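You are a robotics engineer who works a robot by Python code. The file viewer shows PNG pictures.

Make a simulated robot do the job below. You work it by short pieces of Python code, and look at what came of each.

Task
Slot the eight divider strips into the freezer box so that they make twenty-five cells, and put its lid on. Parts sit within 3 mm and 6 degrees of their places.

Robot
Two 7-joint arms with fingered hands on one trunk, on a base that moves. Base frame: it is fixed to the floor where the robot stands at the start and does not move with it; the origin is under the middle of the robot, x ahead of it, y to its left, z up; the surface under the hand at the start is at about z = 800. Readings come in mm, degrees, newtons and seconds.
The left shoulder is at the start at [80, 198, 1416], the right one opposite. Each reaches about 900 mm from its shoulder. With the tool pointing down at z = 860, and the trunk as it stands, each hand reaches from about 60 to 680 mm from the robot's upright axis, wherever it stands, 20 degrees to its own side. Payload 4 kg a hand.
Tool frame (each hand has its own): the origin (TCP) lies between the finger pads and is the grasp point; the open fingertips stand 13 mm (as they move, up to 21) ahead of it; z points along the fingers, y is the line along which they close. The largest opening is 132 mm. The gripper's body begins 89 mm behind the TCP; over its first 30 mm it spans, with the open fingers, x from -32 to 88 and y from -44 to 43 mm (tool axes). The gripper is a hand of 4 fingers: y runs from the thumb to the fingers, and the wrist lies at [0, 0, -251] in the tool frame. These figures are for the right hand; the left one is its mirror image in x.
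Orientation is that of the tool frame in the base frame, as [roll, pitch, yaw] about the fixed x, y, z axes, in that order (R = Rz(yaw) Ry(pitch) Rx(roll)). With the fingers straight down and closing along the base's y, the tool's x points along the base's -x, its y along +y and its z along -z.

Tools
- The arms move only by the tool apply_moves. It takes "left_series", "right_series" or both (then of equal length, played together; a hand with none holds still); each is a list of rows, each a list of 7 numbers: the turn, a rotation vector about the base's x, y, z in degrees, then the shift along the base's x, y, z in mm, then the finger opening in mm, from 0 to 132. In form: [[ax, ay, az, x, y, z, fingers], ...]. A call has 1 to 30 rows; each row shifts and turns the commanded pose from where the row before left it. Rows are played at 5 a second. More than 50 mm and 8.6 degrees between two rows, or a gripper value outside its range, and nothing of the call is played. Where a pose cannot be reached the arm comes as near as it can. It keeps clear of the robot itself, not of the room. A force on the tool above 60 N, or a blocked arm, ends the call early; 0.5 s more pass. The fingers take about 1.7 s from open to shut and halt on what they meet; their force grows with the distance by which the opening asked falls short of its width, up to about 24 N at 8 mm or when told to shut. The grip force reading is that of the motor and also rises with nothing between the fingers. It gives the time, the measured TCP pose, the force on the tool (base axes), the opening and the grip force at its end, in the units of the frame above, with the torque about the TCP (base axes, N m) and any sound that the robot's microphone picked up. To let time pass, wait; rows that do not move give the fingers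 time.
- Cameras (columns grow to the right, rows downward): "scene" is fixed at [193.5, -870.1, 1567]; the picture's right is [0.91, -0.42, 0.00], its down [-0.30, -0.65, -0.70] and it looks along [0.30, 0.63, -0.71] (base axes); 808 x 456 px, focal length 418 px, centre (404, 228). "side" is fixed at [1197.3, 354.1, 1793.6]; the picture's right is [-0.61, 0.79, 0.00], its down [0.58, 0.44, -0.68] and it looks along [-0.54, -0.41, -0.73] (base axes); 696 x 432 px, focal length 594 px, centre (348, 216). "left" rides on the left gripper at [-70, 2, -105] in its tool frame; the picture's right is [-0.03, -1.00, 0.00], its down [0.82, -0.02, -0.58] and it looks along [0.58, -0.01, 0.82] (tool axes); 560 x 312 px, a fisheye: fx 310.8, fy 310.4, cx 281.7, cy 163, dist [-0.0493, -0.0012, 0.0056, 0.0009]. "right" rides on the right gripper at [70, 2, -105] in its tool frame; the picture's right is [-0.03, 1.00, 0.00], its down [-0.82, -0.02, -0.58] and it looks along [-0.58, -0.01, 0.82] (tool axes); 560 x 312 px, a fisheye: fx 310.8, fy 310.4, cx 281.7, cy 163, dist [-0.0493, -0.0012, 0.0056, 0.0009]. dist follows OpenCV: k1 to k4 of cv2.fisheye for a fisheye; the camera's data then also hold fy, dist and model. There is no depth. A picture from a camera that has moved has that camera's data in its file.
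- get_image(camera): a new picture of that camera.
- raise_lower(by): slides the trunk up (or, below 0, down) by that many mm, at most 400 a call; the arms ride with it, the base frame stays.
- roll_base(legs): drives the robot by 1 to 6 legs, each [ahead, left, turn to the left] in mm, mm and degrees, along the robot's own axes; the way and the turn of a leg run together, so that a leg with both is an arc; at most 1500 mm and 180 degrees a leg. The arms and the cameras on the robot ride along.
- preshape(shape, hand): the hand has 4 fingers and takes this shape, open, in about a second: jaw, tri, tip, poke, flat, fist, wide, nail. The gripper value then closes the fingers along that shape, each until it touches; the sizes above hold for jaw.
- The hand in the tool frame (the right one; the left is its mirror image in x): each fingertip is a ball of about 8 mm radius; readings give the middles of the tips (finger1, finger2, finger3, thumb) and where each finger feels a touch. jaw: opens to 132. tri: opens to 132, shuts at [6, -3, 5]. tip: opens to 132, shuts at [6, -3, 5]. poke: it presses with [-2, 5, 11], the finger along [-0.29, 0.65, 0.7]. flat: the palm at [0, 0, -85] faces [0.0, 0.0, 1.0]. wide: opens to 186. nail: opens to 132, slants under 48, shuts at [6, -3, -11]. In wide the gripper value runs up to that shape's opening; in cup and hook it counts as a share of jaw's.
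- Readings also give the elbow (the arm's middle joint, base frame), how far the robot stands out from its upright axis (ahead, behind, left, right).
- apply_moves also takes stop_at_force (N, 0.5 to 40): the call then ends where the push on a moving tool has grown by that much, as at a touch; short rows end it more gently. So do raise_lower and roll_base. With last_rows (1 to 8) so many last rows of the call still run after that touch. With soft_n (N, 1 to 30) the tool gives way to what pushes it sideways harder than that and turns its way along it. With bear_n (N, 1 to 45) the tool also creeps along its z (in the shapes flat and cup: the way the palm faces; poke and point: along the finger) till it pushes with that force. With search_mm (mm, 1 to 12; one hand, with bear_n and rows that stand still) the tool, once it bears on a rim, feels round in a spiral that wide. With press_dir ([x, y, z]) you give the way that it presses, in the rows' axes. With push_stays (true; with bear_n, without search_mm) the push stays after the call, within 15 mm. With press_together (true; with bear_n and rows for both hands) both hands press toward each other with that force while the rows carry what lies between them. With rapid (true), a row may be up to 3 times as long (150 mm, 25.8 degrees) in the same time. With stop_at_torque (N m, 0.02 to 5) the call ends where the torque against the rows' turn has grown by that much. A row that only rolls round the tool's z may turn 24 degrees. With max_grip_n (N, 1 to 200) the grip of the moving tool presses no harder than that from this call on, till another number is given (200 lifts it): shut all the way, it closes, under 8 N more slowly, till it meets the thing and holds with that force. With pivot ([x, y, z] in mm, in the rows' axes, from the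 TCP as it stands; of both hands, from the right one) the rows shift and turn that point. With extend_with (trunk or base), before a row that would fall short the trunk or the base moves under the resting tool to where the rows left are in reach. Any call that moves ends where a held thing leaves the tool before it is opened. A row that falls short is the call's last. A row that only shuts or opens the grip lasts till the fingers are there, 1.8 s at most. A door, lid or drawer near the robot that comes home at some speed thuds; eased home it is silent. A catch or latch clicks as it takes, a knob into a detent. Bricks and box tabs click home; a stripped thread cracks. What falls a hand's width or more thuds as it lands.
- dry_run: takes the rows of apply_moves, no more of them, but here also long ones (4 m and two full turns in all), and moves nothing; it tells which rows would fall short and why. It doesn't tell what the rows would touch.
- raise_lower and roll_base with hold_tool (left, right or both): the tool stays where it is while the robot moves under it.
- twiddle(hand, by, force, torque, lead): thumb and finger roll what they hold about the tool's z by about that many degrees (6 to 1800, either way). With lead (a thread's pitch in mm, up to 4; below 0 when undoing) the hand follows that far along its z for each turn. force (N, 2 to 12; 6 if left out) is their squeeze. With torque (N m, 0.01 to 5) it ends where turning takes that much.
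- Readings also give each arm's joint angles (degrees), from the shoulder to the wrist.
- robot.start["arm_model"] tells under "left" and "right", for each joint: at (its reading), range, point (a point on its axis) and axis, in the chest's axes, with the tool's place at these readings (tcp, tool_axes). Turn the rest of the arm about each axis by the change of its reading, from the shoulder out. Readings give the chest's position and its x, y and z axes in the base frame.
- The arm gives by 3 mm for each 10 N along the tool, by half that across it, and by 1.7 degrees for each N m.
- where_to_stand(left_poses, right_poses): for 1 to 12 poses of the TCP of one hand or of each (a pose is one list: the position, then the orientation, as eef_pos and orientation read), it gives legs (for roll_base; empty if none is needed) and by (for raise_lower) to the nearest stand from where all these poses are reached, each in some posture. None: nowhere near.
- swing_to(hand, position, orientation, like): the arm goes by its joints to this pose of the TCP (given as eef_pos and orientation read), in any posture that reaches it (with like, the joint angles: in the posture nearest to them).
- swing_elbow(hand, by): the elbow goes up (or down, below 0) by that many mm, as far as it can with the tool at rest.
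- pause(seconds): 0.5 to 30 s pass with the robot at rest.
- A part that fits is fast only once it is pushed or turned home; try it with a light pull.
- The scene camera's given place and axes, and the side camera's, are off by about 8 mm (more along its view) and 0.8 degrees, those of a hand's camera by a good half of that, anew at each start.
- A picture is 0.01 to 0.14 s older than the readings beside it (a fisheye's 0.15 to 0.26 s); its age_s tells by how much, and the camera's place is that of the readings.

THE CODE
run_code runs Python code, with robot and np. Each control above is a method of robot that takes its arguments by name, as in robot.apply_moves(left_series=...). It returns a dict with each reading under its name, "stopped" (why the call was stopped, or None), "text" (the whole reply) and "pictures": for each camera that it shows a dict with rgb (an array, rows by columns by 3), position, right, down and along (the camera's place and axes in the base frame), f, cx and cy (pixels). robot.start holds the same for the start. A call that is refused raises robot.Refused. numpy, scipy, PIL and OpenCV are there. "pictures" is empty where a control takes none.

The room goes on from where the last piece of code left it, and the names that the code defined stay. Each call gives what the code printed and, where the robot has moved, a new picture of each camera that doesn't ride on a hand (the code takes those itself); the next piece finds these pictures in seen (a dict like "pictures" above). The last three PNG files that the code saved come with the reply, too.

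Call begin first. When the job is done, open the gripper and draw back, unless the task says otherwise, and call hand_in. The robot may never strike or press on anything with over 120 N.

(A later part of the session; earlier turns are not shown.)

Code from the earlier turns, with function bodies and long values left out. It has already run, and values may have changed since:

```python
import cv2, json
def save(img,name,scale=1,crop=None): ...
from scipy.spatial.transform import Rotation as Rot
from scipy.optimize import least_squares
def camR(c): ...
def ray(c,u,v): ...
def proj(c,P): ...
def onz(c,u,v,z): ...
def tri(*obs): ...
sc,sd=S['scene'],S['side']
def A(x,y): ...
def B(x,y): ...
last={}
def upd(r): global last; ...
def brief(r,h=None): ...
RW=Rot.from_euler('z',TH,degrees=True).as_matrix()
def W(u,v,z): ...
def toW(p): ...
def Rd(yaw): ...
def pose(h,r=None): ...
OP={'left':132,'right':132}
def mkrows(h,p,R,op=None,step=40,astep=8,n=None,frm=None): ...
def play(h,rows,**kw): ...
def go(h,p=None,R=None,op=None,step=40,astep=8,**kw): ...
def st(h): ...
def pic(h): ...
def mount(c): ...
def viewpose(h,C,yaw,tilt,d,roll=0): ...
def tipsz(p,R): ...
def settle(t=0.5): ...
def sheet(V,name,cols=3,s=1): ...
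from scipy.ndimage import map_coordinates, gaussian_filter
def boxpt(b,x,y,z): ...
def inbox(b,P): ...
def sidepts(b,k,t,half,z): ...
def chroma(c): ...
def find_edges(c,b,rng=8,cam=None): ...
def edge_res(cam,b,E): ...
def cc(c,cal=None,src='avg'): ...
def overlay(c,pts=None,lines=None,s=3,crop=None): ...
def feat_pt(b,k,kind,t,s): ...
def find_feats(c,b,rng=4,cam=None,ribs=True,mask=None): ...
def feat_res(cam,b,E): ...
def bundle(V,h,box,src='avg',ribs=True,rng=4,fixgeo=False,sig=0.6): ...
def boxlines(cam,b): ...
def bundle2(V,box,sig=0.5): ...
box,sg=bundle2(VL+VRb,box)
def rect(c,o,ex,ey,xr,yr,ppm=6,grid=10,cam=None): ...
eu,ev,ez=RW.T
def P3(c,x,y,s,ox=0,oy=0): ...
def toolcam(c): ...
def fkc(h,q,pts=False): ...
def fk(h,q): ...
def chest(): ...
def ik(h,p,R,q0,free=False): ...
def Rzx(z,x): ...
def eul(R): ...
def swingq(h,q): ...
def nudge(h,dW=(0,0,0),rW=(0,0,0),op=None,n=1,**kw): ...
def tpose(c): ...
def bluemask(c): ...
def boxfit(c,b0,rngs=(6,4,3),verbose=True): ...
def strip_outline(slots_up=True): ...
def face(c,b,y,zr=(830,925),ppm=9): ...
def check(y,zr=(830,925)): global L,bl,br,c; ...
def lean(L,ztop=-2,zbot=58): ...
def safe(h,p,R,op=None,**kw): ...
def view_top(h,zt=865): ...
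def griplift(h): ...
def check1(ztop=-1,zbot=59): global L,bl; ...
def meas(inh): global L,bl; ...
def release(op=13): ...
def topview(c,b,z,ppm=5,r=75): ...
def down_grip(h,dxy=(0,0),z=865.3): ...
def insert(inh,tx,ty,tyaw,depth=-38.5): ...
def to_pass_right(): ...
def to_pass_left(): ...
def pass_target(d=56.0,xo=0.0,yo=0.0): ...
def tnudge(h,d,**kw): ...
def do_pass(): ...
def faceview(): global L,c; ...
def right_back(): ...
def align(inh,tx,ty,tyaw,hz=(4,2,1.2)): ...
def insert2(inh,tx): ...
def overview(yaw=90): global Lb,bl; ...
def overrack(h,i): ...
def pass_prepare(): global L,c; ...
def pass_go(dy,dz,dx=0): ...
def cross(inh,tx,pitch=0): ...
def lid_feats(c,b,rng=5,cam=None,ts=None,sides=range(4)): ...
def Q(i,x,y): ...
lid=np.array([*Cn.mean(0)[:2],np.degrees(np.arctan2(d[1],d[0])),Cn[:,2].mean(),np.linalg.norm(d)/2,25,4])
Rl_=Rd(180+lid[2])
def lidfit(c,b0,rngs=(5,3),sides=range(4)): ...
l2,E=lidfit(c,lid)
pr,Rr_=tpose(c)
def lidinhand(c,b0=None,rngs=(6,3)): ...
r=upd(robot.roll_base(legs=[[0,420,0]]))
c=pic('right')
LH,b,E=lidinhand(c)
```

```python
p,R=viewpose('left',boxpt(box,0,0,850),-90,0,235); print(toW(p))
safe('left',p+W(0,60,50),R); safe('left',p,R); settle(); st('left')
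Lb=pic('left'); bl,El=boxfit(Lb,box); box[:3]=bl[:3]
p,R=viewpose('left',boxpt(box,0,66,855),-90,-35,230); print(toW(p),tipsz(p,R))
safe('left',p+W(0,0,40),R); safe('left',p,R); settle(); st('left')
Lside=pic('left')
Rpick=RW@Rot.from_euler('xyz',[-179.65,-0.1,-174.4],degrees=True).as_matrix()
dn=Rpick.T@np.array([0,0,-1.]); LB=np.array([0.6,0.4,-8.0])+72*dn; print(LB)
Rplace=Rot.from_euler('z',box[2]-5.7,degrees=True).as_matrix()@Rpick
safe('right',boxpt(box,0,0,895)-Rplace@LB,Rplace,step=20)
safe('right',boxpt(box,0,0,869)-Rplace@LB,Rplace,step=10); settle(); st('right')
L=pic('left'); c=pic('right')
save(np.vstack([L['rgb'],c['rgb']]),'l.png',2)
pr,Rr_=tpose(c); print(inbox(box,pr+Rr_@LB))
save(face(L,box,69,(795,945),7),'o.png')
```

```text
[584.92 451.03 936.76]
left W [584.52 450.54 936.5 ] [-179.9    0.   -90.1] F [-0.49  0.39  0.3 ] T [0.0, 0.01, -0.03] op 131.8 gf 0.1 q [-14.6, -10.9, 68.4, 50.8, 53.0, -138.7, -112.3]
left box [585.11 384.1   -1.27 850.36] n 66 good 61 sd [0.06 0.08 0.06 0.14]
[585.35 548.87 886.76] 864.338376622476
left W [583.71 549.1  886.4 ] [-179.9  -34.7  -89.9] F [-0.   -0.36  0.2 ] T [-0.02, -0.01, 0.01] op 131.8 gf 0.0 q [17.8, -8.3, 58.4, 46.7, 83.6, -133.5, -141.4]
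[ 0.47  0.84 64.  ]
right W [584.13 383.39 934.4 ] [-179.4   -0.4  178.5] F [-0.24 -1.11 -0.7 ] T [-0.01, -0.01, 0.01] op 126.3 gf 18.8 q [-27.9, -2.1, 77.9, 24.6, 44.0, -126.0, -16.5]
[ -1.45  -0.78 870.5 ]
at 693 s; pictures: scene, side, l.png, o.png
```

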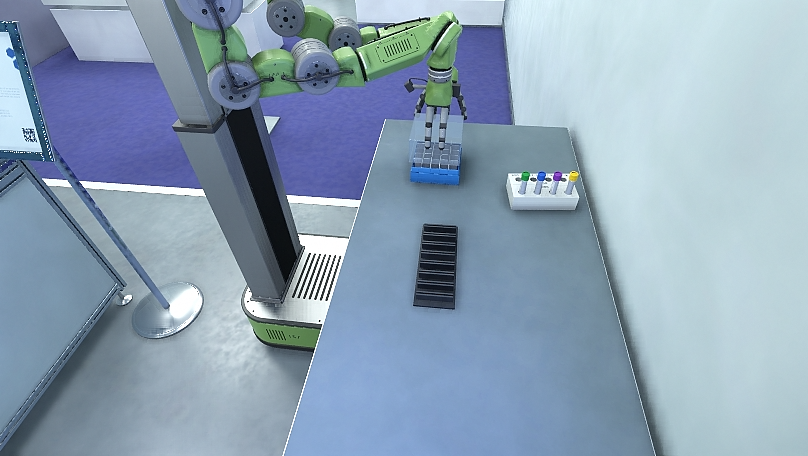

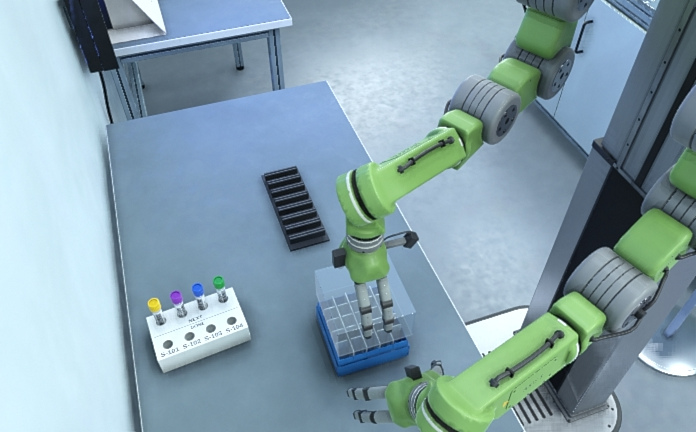

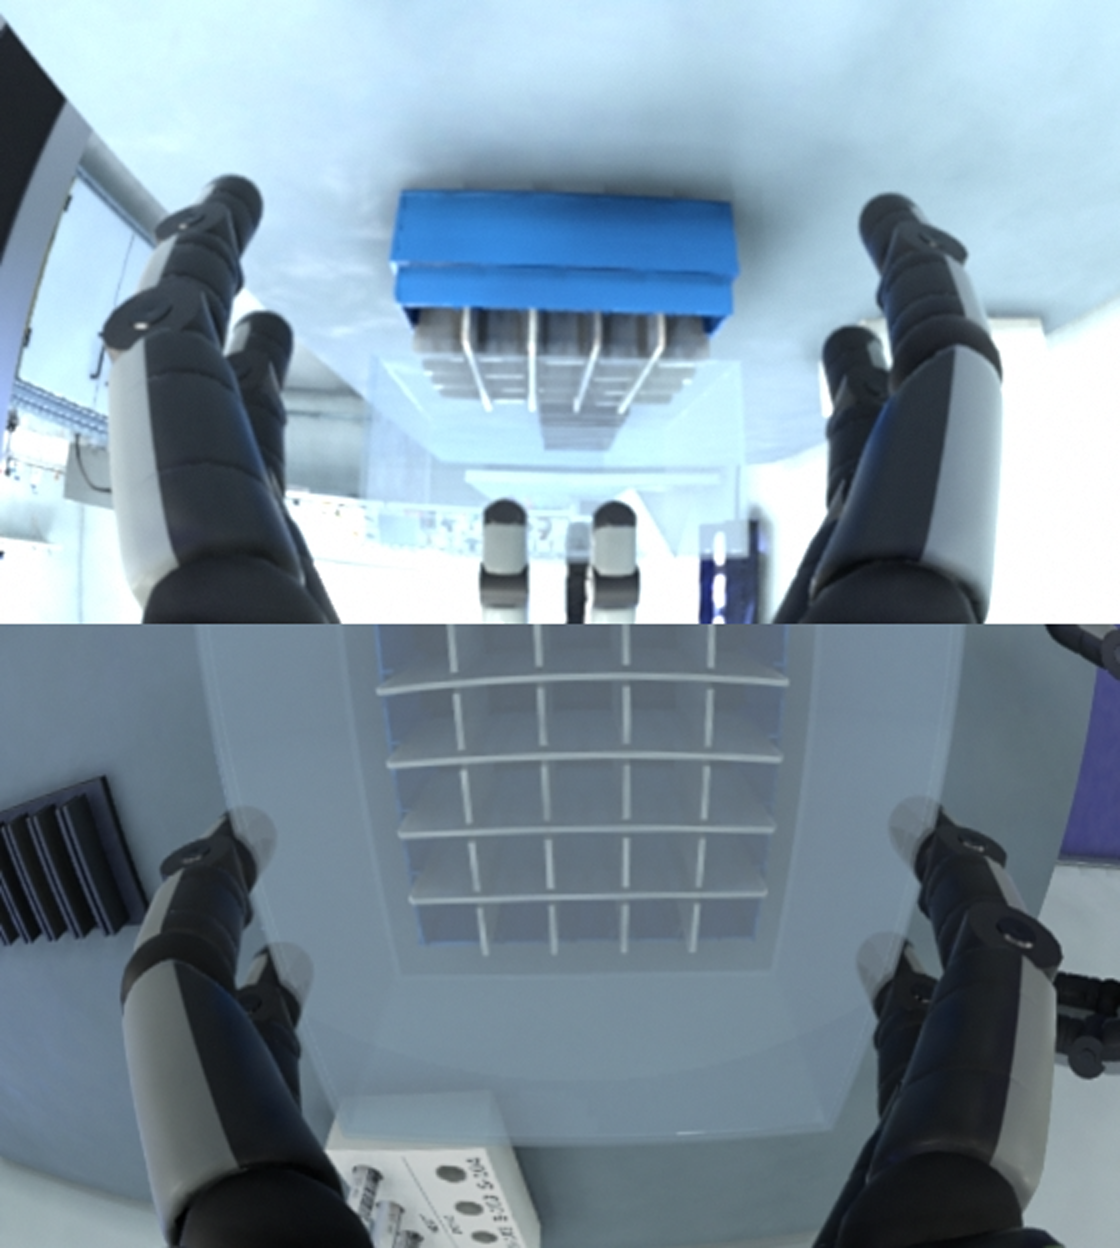

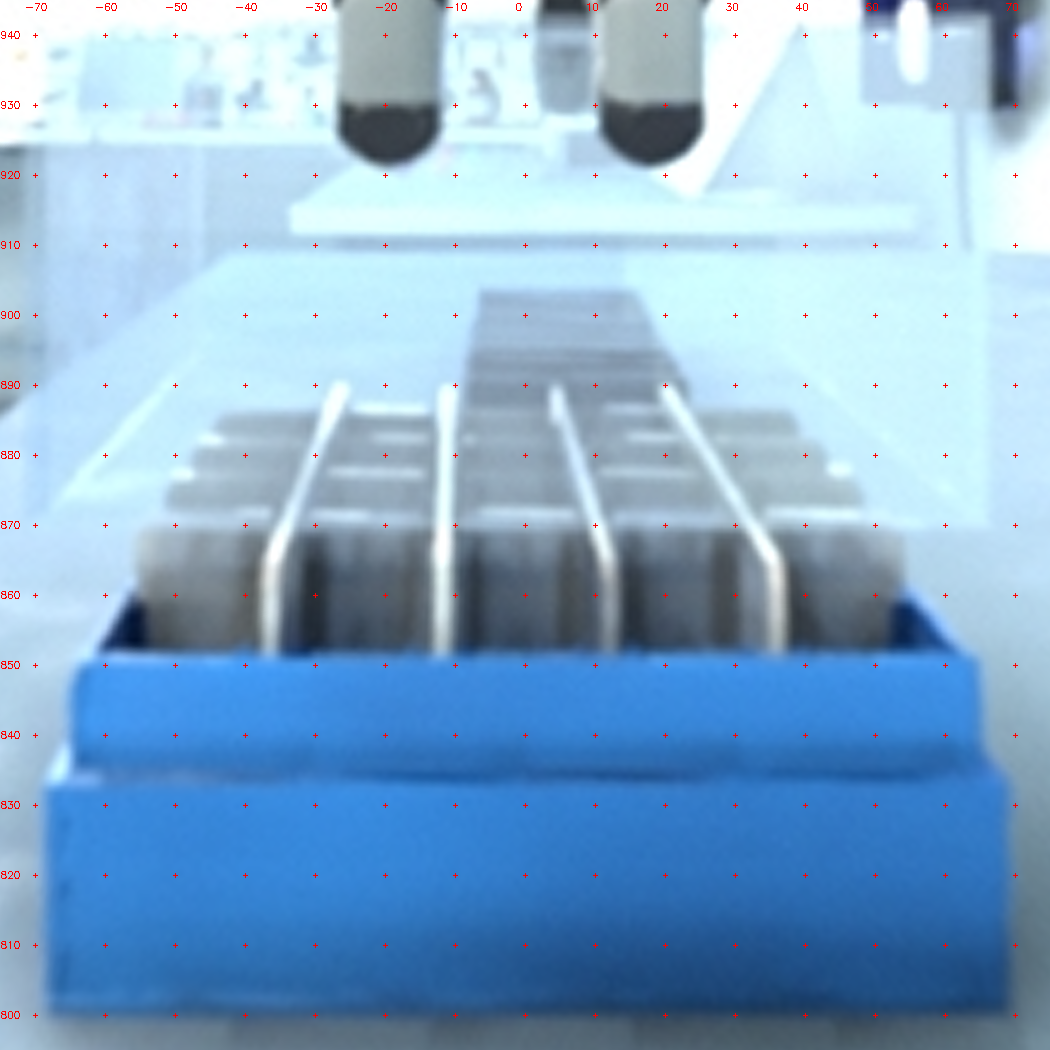

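```python
def ridge(im,cam,Pf,ts,rng=4,thr=2):
    out=[]; s=np.arange(-rng-2,rng+2.01,.25)
    for t in ts:
        p,p2=proj(cam,[Pf(t),Pf(t+1)]); tg=(p2-p)/np.linalg.norm(p2-p); n=np.array([tg[1],-tg[0]]); q=p+s[:,None]*n
        if q.min()<3 or q[:,0].max()>556 or q[:,1].max()>308: continue
        v=np.mean([map_coordinates(im,(q+j*tg).T[::-1],order=1) for j in(-2,-1,0,1,2)],0)
        g=gaussian_filter(v,3)-gaussian_filter(v,10); j=8+np.argmax(g[8:-8])
        if j==8 or j==len(s)-9 or g[j]<thr: continue
        w=np.maximum(g[j-7:j+8]-0.4*g[j],0); sj=(w*s[j-7:j+8]).sum()/w.sum()
        out.append((t,*(p+sj*n),*n))
    return out
def gridfit(c,b0):
    b=b0.copy(); cam=cc(c); im=c['rgb'][...,0].astype(float)
    for rng in(7,4):
        F=[]
        for g in(-37.5,-12.5,12.5,37.5):
            ts=[-54,-47,-28,-22,-3,3,22,28,47,54]
            F+=[(t,g,*r) for t,*r in ridge(im,cam,lambda t:boxpt(b,t,g,b[3]+13),ts,rng)]
            F+=[(g,t,*r) for t,*r in ridge(im,cam,lambda t:boxpt(b,g,t,b[3]+13),ts,rng)]
        F=np.array(F)
        def res(x): return np.sum((proj(cam,boxpt(x,F[:,0],F[:,1],x[3]+13))-F[:,2:4])*F[:,4:6],1)
        s=least_squares(lambda x:np.r_[res(x)/.6,(x-b0[:4])/np.array([4,4,2,.7])],b[:4],loss='soft_l1'); b[:4]=s.x
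    print('grid',b[:4],len(F),'rms',res(b[:4]).std()); return b
def lidmeas():
    global c,bg
    settle(); c=pic('right'); bg=gridfit(c,box); pr,Rr_=tpose(c)
    q=inbox(bg,pr+Rr_@LB)-[0,0,bg[3]]; xw=RW.T@Rr_[:,0]; yaw=np.degrees(np.arctan2(-xw[1],-xw[0]))-bg[2]
    tilt=toW(Rr_@dn); print('lid bottom in box',q,'yaw',round(yaw,2),'tilt',np.degrees(tilt[:2])); return q,yaw
q,yaw=lidmeas()
im=rect(c,[LB[0],LB[1],LB[2]],[-1,0,0],[0,1,0],(-60,80),(-80,80),6,cam=toolcam(c),grid=0).astype(float)
im=np.clip((im-np.percentile(im,25))*5+60,0,255).astype(np.uint8)
for x in(67,69): cv2.line(im,(int((x+60)*6),0),(int((x+60)*6),40),(255,0,0)); cv2.line(im,(int((x+60)*6),460),(int((x+60)*6),500),(255,0,0))
for y in(-69,-67,67,69): 
    for x0 in(60,400,700): cv2.line(im,(x0,int((80-y)*6)),(x0+40,int((80-y)*6)),(255,0,0))
save(im,'o.png')
```

```text
grid [586.73 384.06  -1.21 848.42] 76 rms 0.1831954320618996
lid bottom in box [-3.14 -0.83 22.19] yaw -0.31 tilt [-0.28 -0.32]
at 694 s; pictures: scene, side, o.png
```

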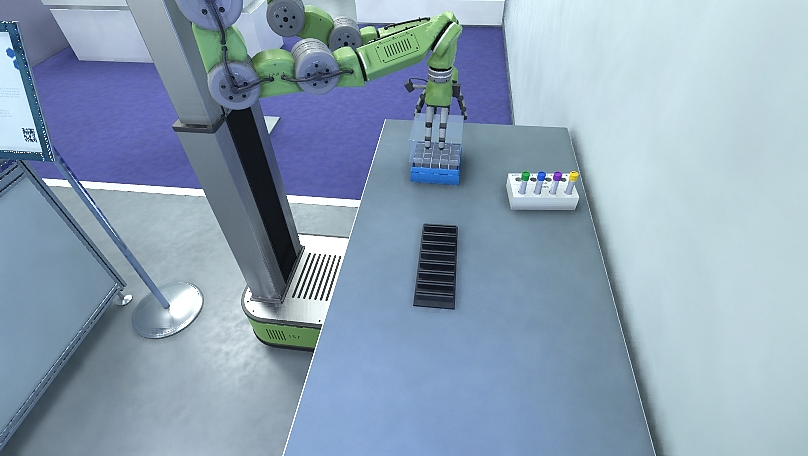

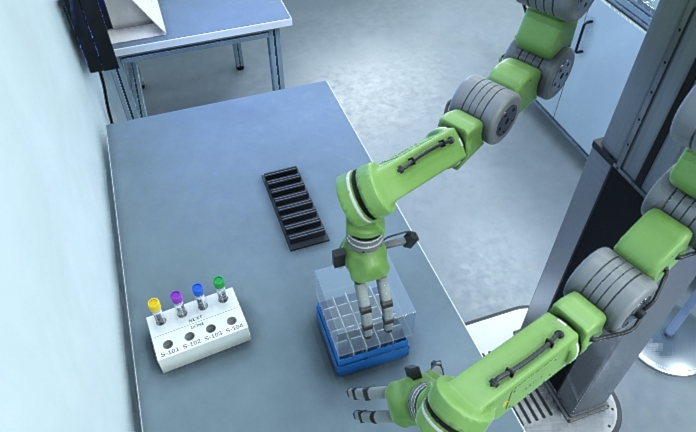

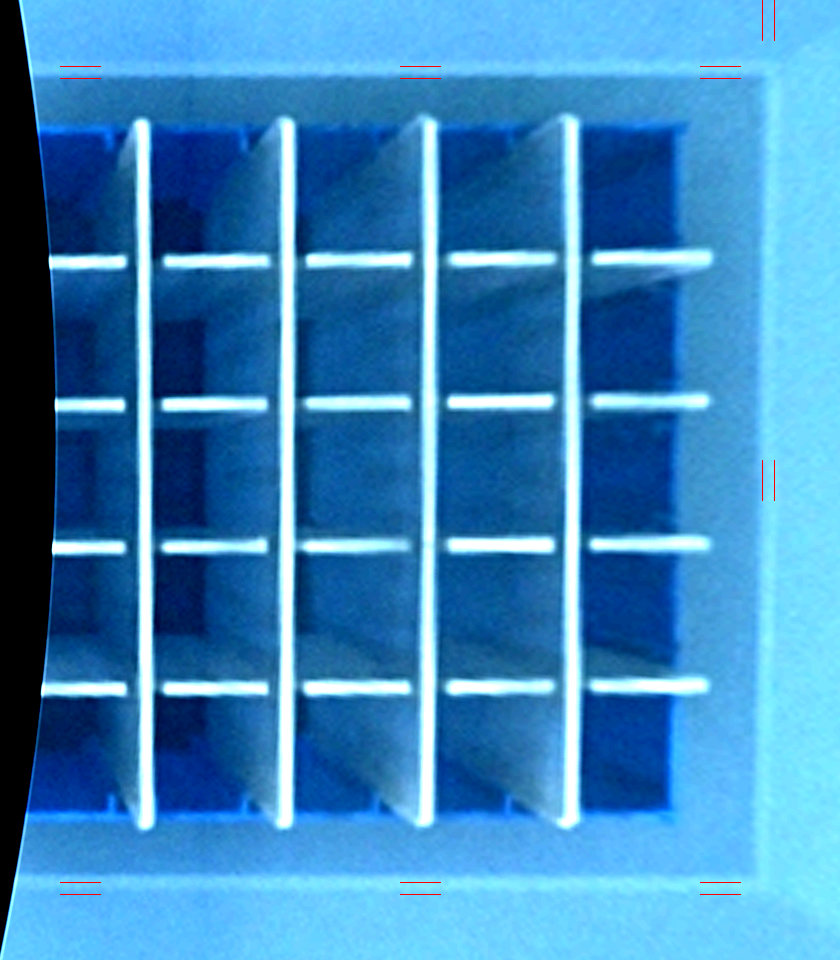

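```python
LB=np.array([0.6,1.5,64.0])
r=nudge('right',(2.3,0.1,-3),(0,-0.25,0.3)); 
r=nudge('right',(0,0,-13),n=6,stop_at_force=3)
q,yaw=lidmeas(); st('right')
def sideview(zr=(820,880)):
    L=pic('left'); im=face(L,box,69,zr,9).astype(float); return im.astype(np.uint8)
save(sideview(),'o.png')
```

```text
grid [587.2  384.31  -1.16 848.67] 76 rms 0.20315872186022169
lid bottom in box [ 0.69 -0.25  6.1 ] yaw 0.17 tilt [ 0.25 -0.35]
right W [587.07 383.27 918.5 ] [-179.3    0.2  179. ] F [ 0.01  0.72 -0.9 ] T [0.0, 0.03, 0.0] op 126.3 gf 19.0 q [-27.8, -1.6, 74.9, 25.6, 41.9, -122.9, -18.9]
at 696 s; pictures: scene, side, o.png
```

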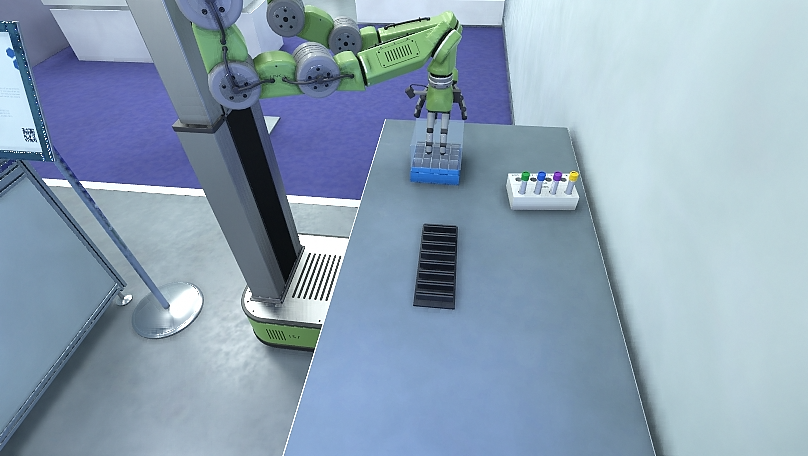

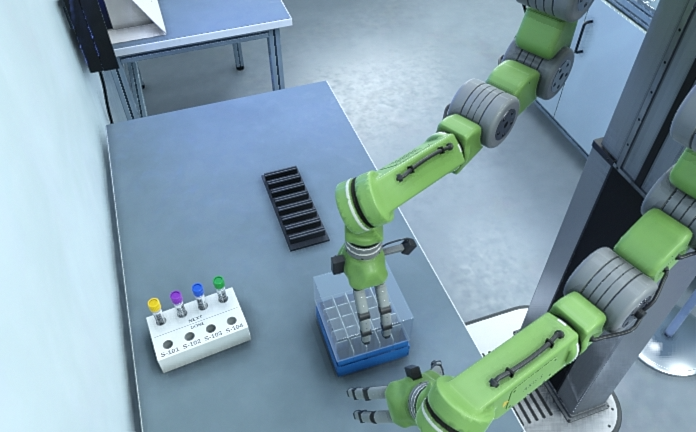

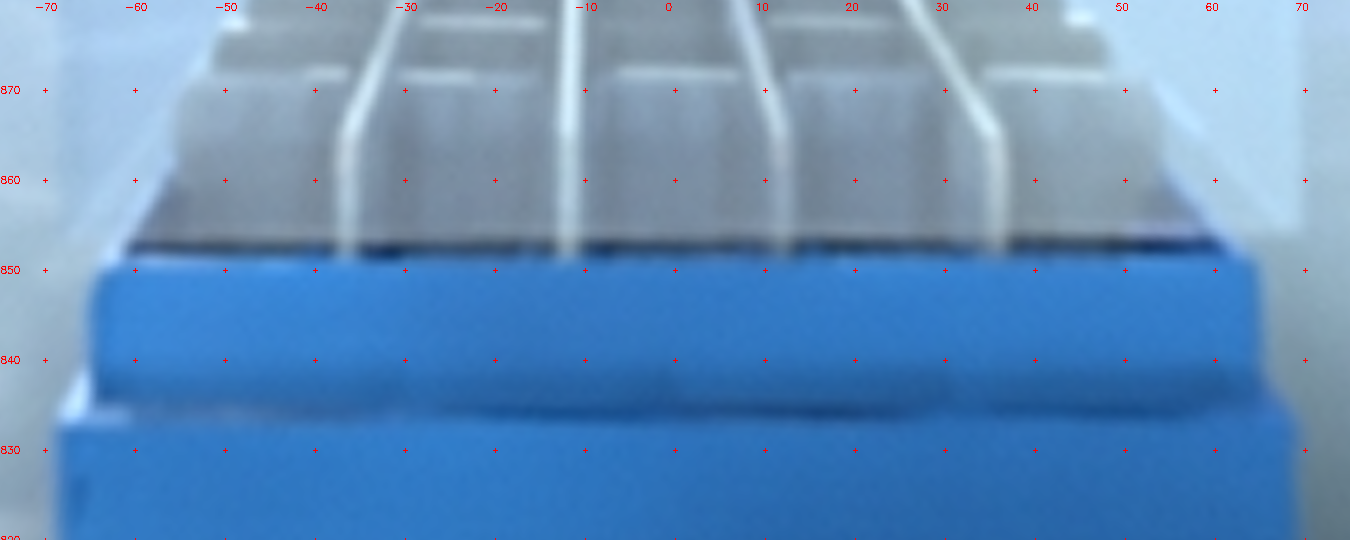

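```python
r=nudge('right',(-0.3,0.2,-10),n=7,stop_at_force=5); settle(); st('right'); print(last['right_mean force'])
if not r['stopped']:
    r=nudge('right',(0,0,-18),n=12,stop_at_force=6); print(r['text'][:300]); settle(); st('right'); print(last['right_mean force'])
q,yaw=lidmeas()
save(sideview(),'o.png')
```

```text
right W [587.46 383.77 909.7 ] [-179.4    0.2  179. ] F [ 0.92  0.6  -0.7 ] T [-0.01, -0.01, -0.05] op 126.3 gf 19.1 q [-27.8, -1.8, 73.6, 26.1, 41.0, -121.3, -19.8]
[0.54, 0.05, -1.17]
STOPPED stopped in row 10 (right hand): the force on the tool changed by as much as was asked; the commanded pose now lies on the row's line, as far along as the tool got
time: 701.0
left_eef_pos: [788.8, 143.0, 886.3]
left_orientation: [-179.9, -34.7, -122.9]
left_wrist_force: [0.0, 0.7, -0.7]
left_ft_torque: [-0.03, 0.0, -0.01]
left_opening: 131.8
left_finger_force: 0.1
left_shape: jaw
left_fingertips: [[-17.7, 73.8, 4.2], [17.8, 74.0, 5.9], [17.5, -74.1, 5.7], [-1
right W [587.53 382.74 899.3 ] [-179.2    0.   179. ] F [-0.16  0.25  1.1 ] T [-0.07, 0.02, -0.01] op 126.3 gf 18.8 q [-27.8, -1.5, 72.0, 26.2, 40.0, -119.6, -20.8]
[0.64, 0.18, 0.12]
grid [586.9  383.68  -1.01 848.92] 76 rms 0.2429066973208978
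lid bottom in box [  0.37  -0.33 -14.02] yaw -0.02 tilt [ 0.06 -0.46]
at 702 s; pictures: scene, side, o.png
```

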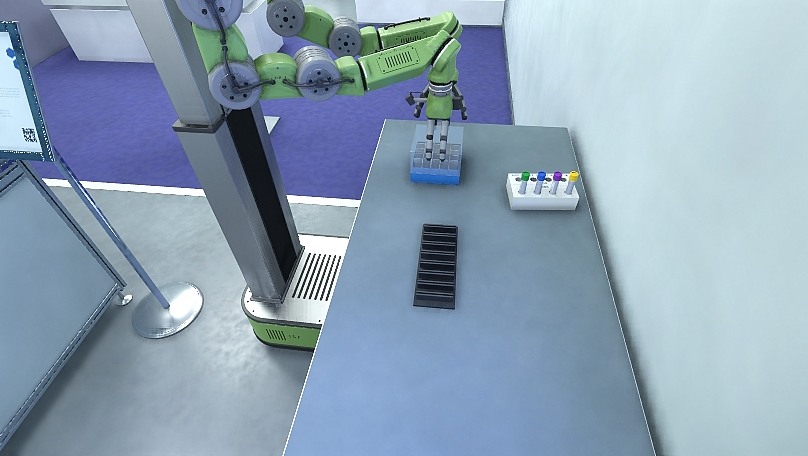

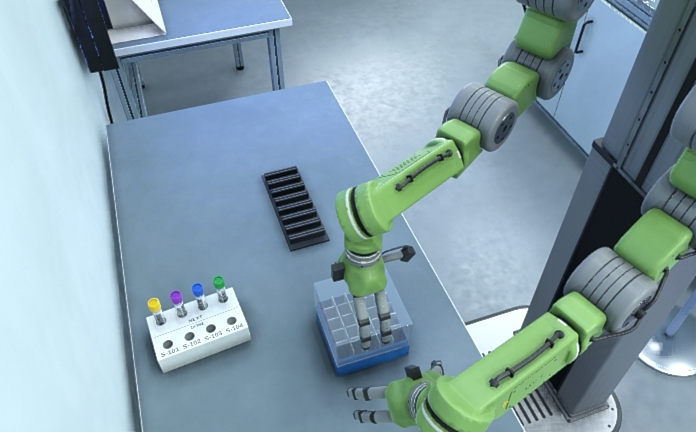

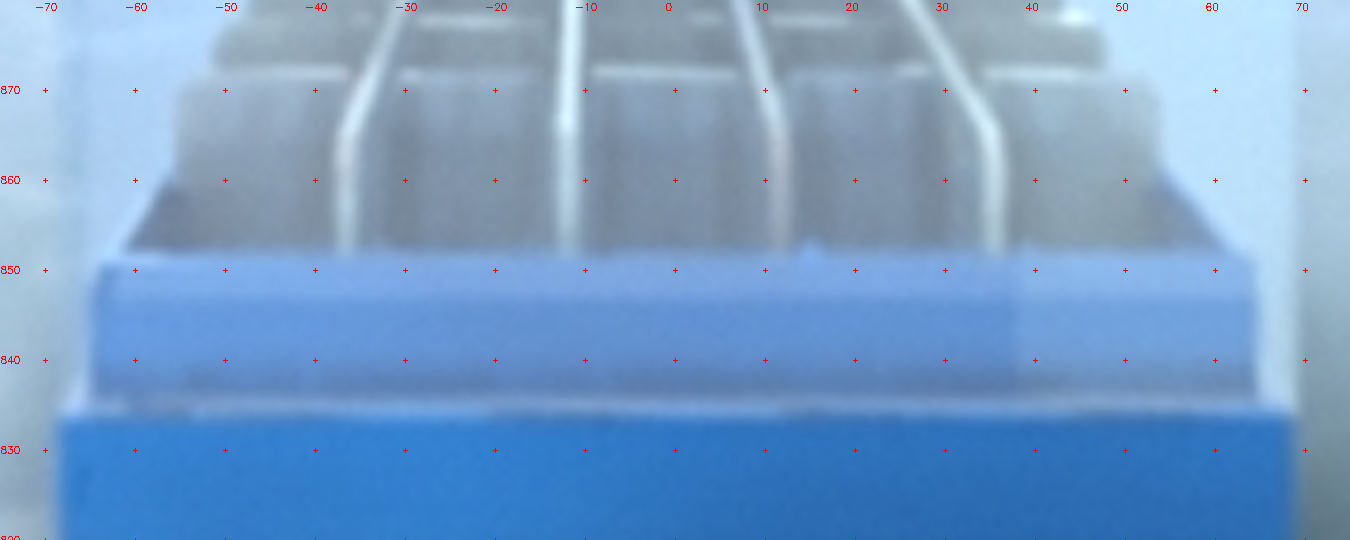

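```python
nudge('right',op=168); settle(1.0); print(last['right_fingertips'],last.get('right_touch'))
nudge('right',(0,0,60),n=4); settle()
r=upd(robot.preshape(shape='jaw',hand='right')); OP['right']=132
nudge('right',op=50); settle(1.0)
safe('right',boxpt(box,0.7,0,930),Rd(180+box[2])); settle(); st('right')
r=nudge('right',(0,0,-20),n=10,stop_at_force=3); settle(); st('right'); z0=pose('right')[0][2]
r=upd(robot.apply_moves(right_series=[[0,0,0,0,0,0,50]]*8,bear_n=18)); print(r['stopped']); st('right'); print([l for l in r['text'].split('\n') if not l.startswith(('left','right_j','right_el','chest','trunk','stands','robot'))])
nudge('right',(0,0,30),n=3); settle(); st('right')
save(sideview((800,915)),'o.png')
```

```text
[[18.8, 92.4, -5.3], [-17.9, 91.8, -7.3], [-18.4, -92.0, -6.0], [18.0, -92.2, -5.9]] None
right W [586.14 382.31 928.3 ] [-180.    -0.1  178.5] F [-0.08  0.67  0.  ] T [0.03, 0.01, -0.04] op 50.2 gf 0.0 q [-27.6, -2.3, 77.4, 24.6, 43.3, -124.0, -17.8]
STOPPED stopped in row 5 (right hand): the force on the tool changed by as much as was asked; the commanded pose now lies on the row's line, as far along as the tool got
right W [585.51 383.1  922.  ] [-180.    -0.2  178.5] F [-0.22 -0.03 -0.1 ] T [0.03, 0.02, -0.02] op 50.2 gf 0.0 q [-27.6, -2.3, 76.6, 24.9, 42.8, -123.1, -18.4]
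None
right W [586.29 383.73 921.3 ] [179.9   0.3 178.6] F [-3.32 -1.68 18.8 ] T [0.0, -0.03, -0.02] op 50.0 gf 0.1 q [-27.6, -2.1, 75.9, 25.3, 42.2, -122.2, -19.0]
['time: 716.0', 'right_eef_pos: [700.7, 2.5, 921.3]', 'right_orientation: [179.9, 0.3, 145.6]', 'right_wrist_force: [-3.7, 0.4, 18.8]', 'right_mean force: [-2.36, 0.34, 15.38]', 'right_ft_torque: [0.0, -0.03, -0.02]', 'right_opening: 50.0', 'right_finger_force: 0.1', 'right_shape: jaw', 'right_fingertips: [[18.2, 33.0, 5.4], [-17.8, 32.9, 5.1], [-18.5, -33.1, 5.3], [18.1, -33.0, 4.9]]', 'right_touch: [[21.0, 32.8, 14.3], [-16.8, 33.1, 13.6], [-15.8, -34.3, 13.8], [22.3, -36.7, 14.3]]', "right joints allow a turn about the tool's z of: [190.0, -170.0]"]
right W [584.07 383.11 941.6 ] [179.9  -0.1 178.4] F [-0.78  0.09  0.4 ] T [0.03, 0.0, -0.01] op 50.0 gf 0.0 q [-27.7, -2.4, 79.7, 23.7, 44.5, -126.1, -16.5]
at 717 s; pictures: scene, side, o.png
```

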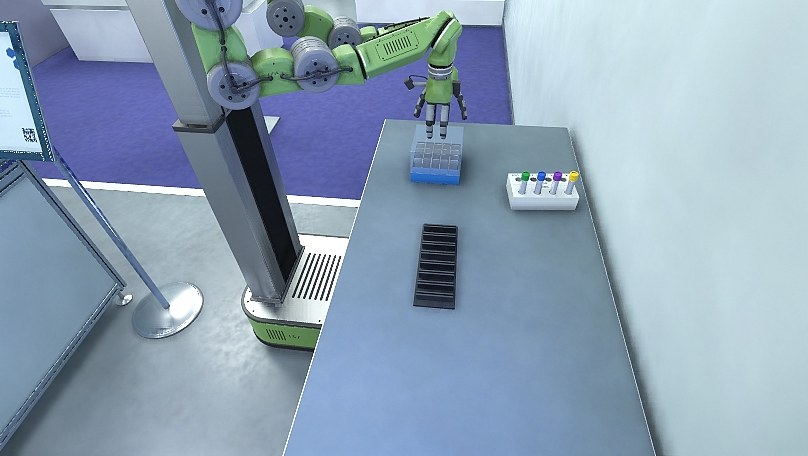

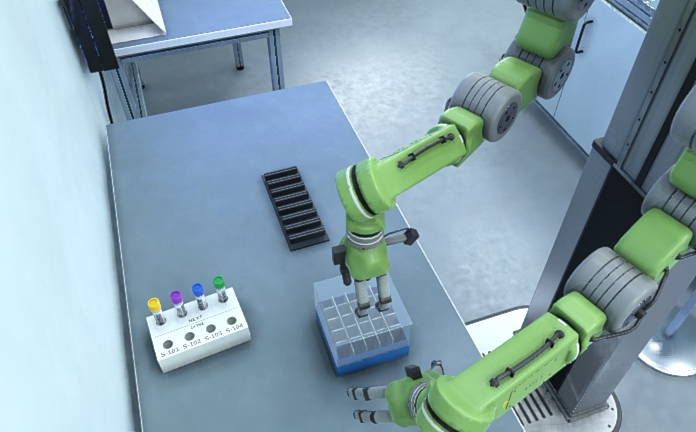

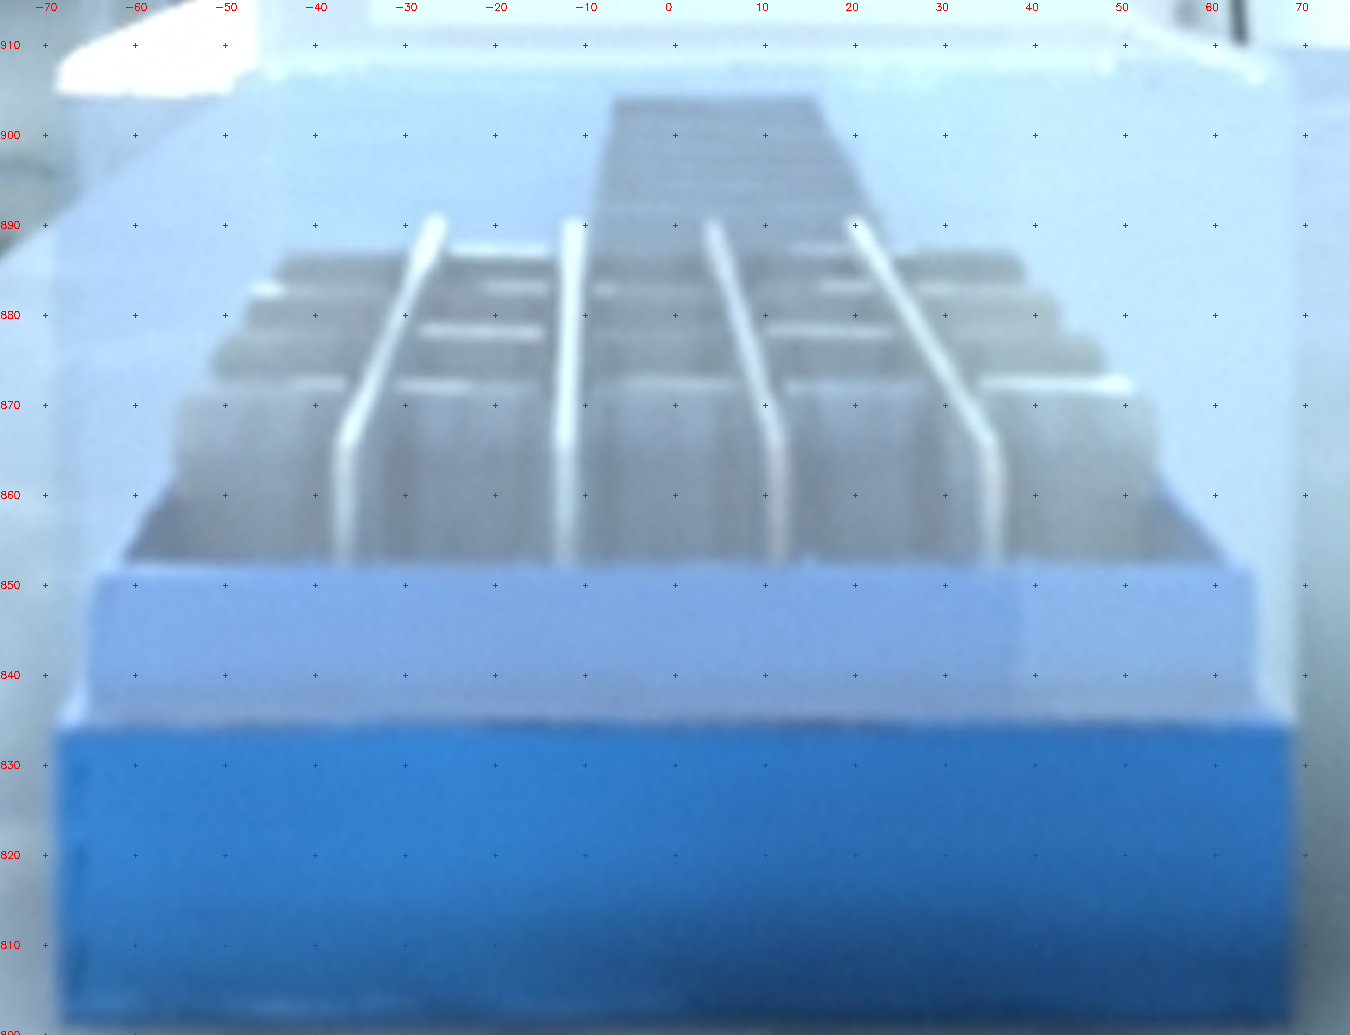

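```python
safe('left',pose('left')[0]+W(0,30,90),pose('left')[1]); safe('left',W(540,640,1000),Rd(-30))
safe('right',boxpt(box,0,0,985),None,op=132)
safe('right',W(575,215,985),Rd(265))
p,R=viewpose('right',boxpt(box,0,-66,858),90,-36,235); print(toW(p),tipsz(p,R))
safe('right',p,R); settle(); c1=pic('right')
a=face(c1,box,-69,(795,915),5)
safe('right',W(540,215,985),Rd(250)); safe('right',W(450,380,985),Rd(180))
p,R=viewpose('right',boxpt(box,-66,0,862),0,-15,235); print(toW(p),tipsz(p,R))
safe('right',p,R); settle(); c2=pic('right')
ey=boxpt(box,0,1,0)-boxpt(box,0,0,0)
b=rect(c2,boxpt(box,-69,0,0),-ey,ez,(-75,75),(795,915),5)
save(np.hstack([a,b]),'o.png')
```

```text
[582.36 214.05 889.63] 867.0093212947063
[433.31 386.85 928.83] 911.338117482049
at 737 s; pictures: scene, side, o.png
```

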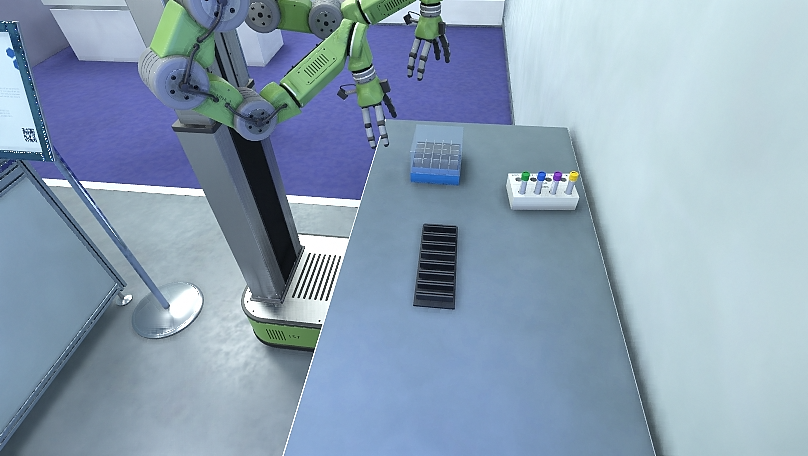

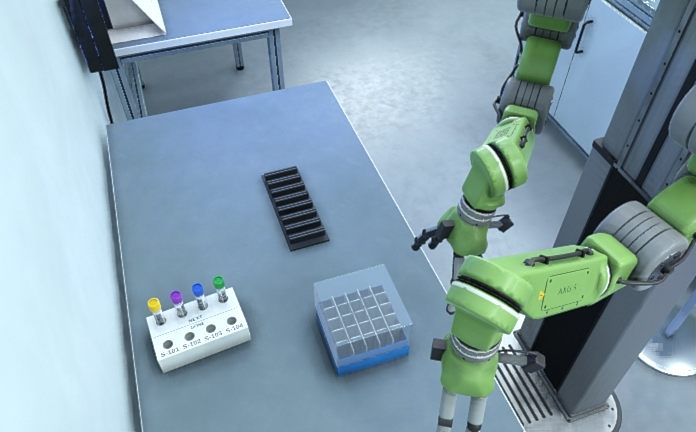

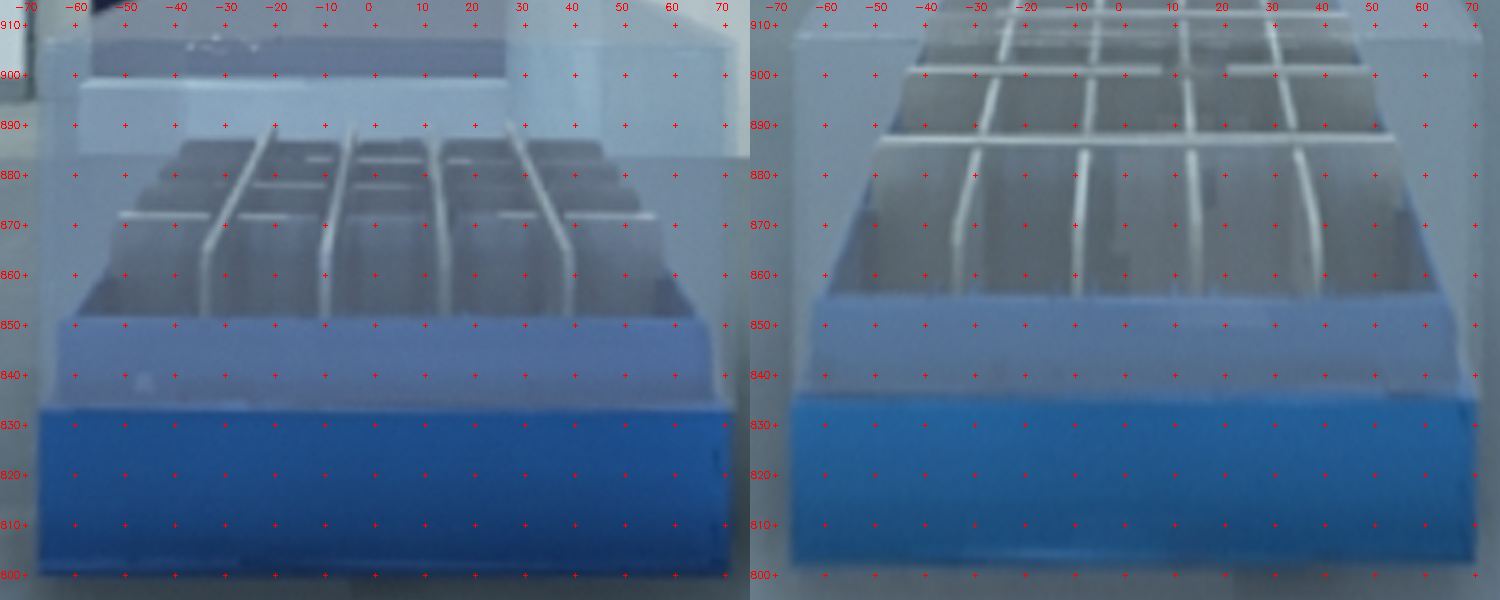

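```python
safe('right',W(450,250,990),Rd(180)); safe('right',W(470,80,1000),Rd(180))
safe('left',W(480,660,1000),Rd(0)); settle(1.0); st('left'); st('right')
```

```text
Traceback (most recent call last):
  File "code76", line 2, in <module>
    safe('right',W(450,250,990),Rd(180)); safe('right',W(470,80,1000),Rd(180))
                                          ~~~~^^^^^^^^^^^^^^^^^^^^^^^^^^^^^^^^
  File "code37", line 5, in safe
    settle(); return _safe(h,p,R,op,**kw)
                     ~~~~~^^^^^^^^^^^^^^^
  File "code25", line 5, in safe
    if not t.startswith('every row'): raise RuntimeError(t)
                                      ^^^^^^^^^^^^^^^^^^^^^
RuntimeError: right hand would fall short: row 4, 5 (row 4: joint 3, 6 at its end (1 is at the shoulder); short by 12.0 mm and 0.0 degrees; the last pose is in reach with the trunk moved by 50.0 mm; with extend_with the robot looks for a place from which the rows are in reach)
right fingertips at the last pose, as now bent (base frame): [[463.0, -117.0, 996.0], [493.0, -137.0, 994.0], [412.0, -261.0, 996.0], [381.0, -241.0, 996.0]]
at 739 s; pictures: scene, side
```

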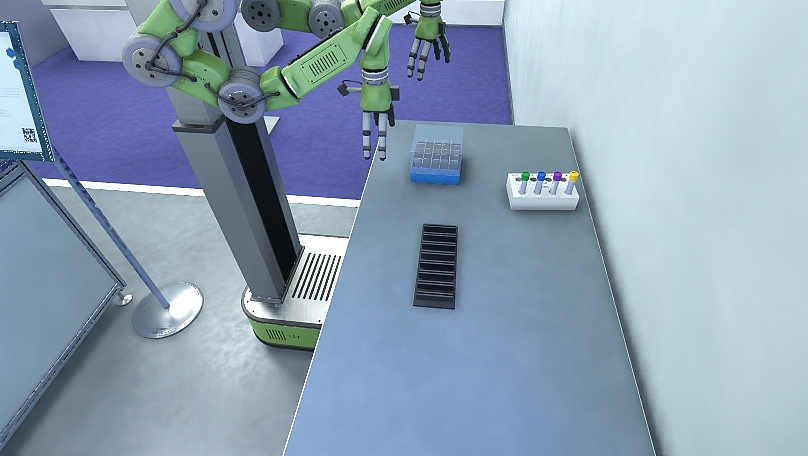

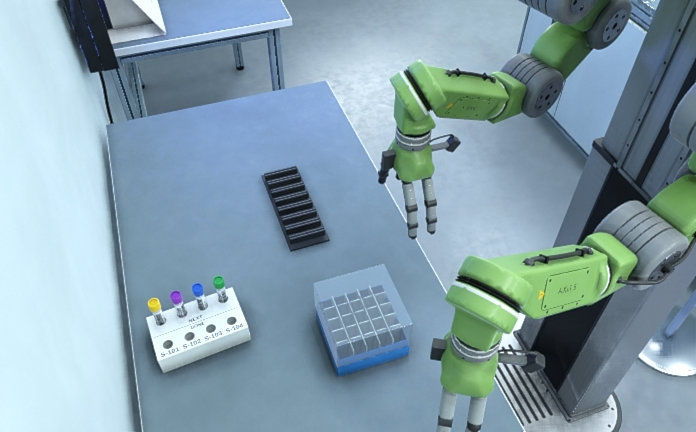

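```python
r=upd(robot.raise_lower(by=60)); r=upd(robot.roll_base(legs=[[-70,0,0]])); print(r['stopped']); settle(2.0); st('left'); st('right')
```

```text
None
left W [ 465.9   638.33 1061.6 ] [179.8   0.  -29.7] F [-0.24  0.56 -0.2 ] T [0.02, 0.01, 0.0] op 131.8 gf 0.0 q [12.0, -29.1, 96.3, 48.4, 66.7, -155.7, -65.1]
right W [ 379.22  250.56 1049.7 ] [180.    0.1 180. ] F [-0.7  -0.57  0.  ] T [0.01, -0.01, -0.01] op 132.1 gf 0.1 q [-16.7, -52.5, 94.9, 75.5, 72.7, -162.2, -0.8]
at 744 s; pictures: scene, side
```

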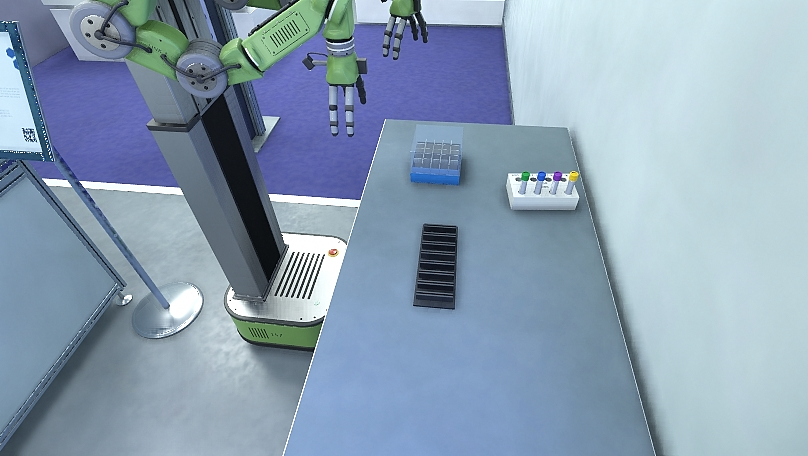

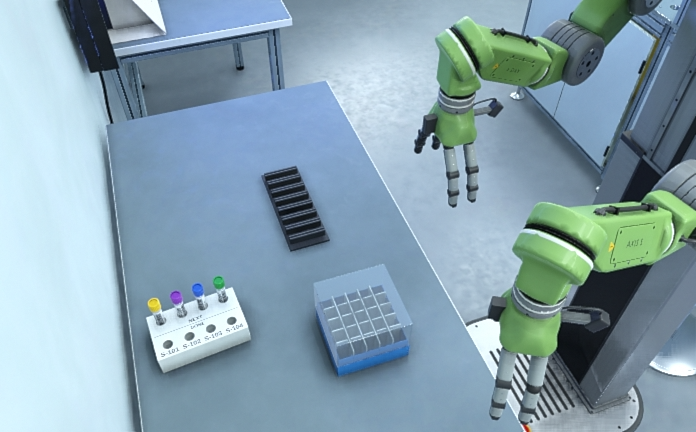

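Request:
hand_in()

```text
Handed in.
```

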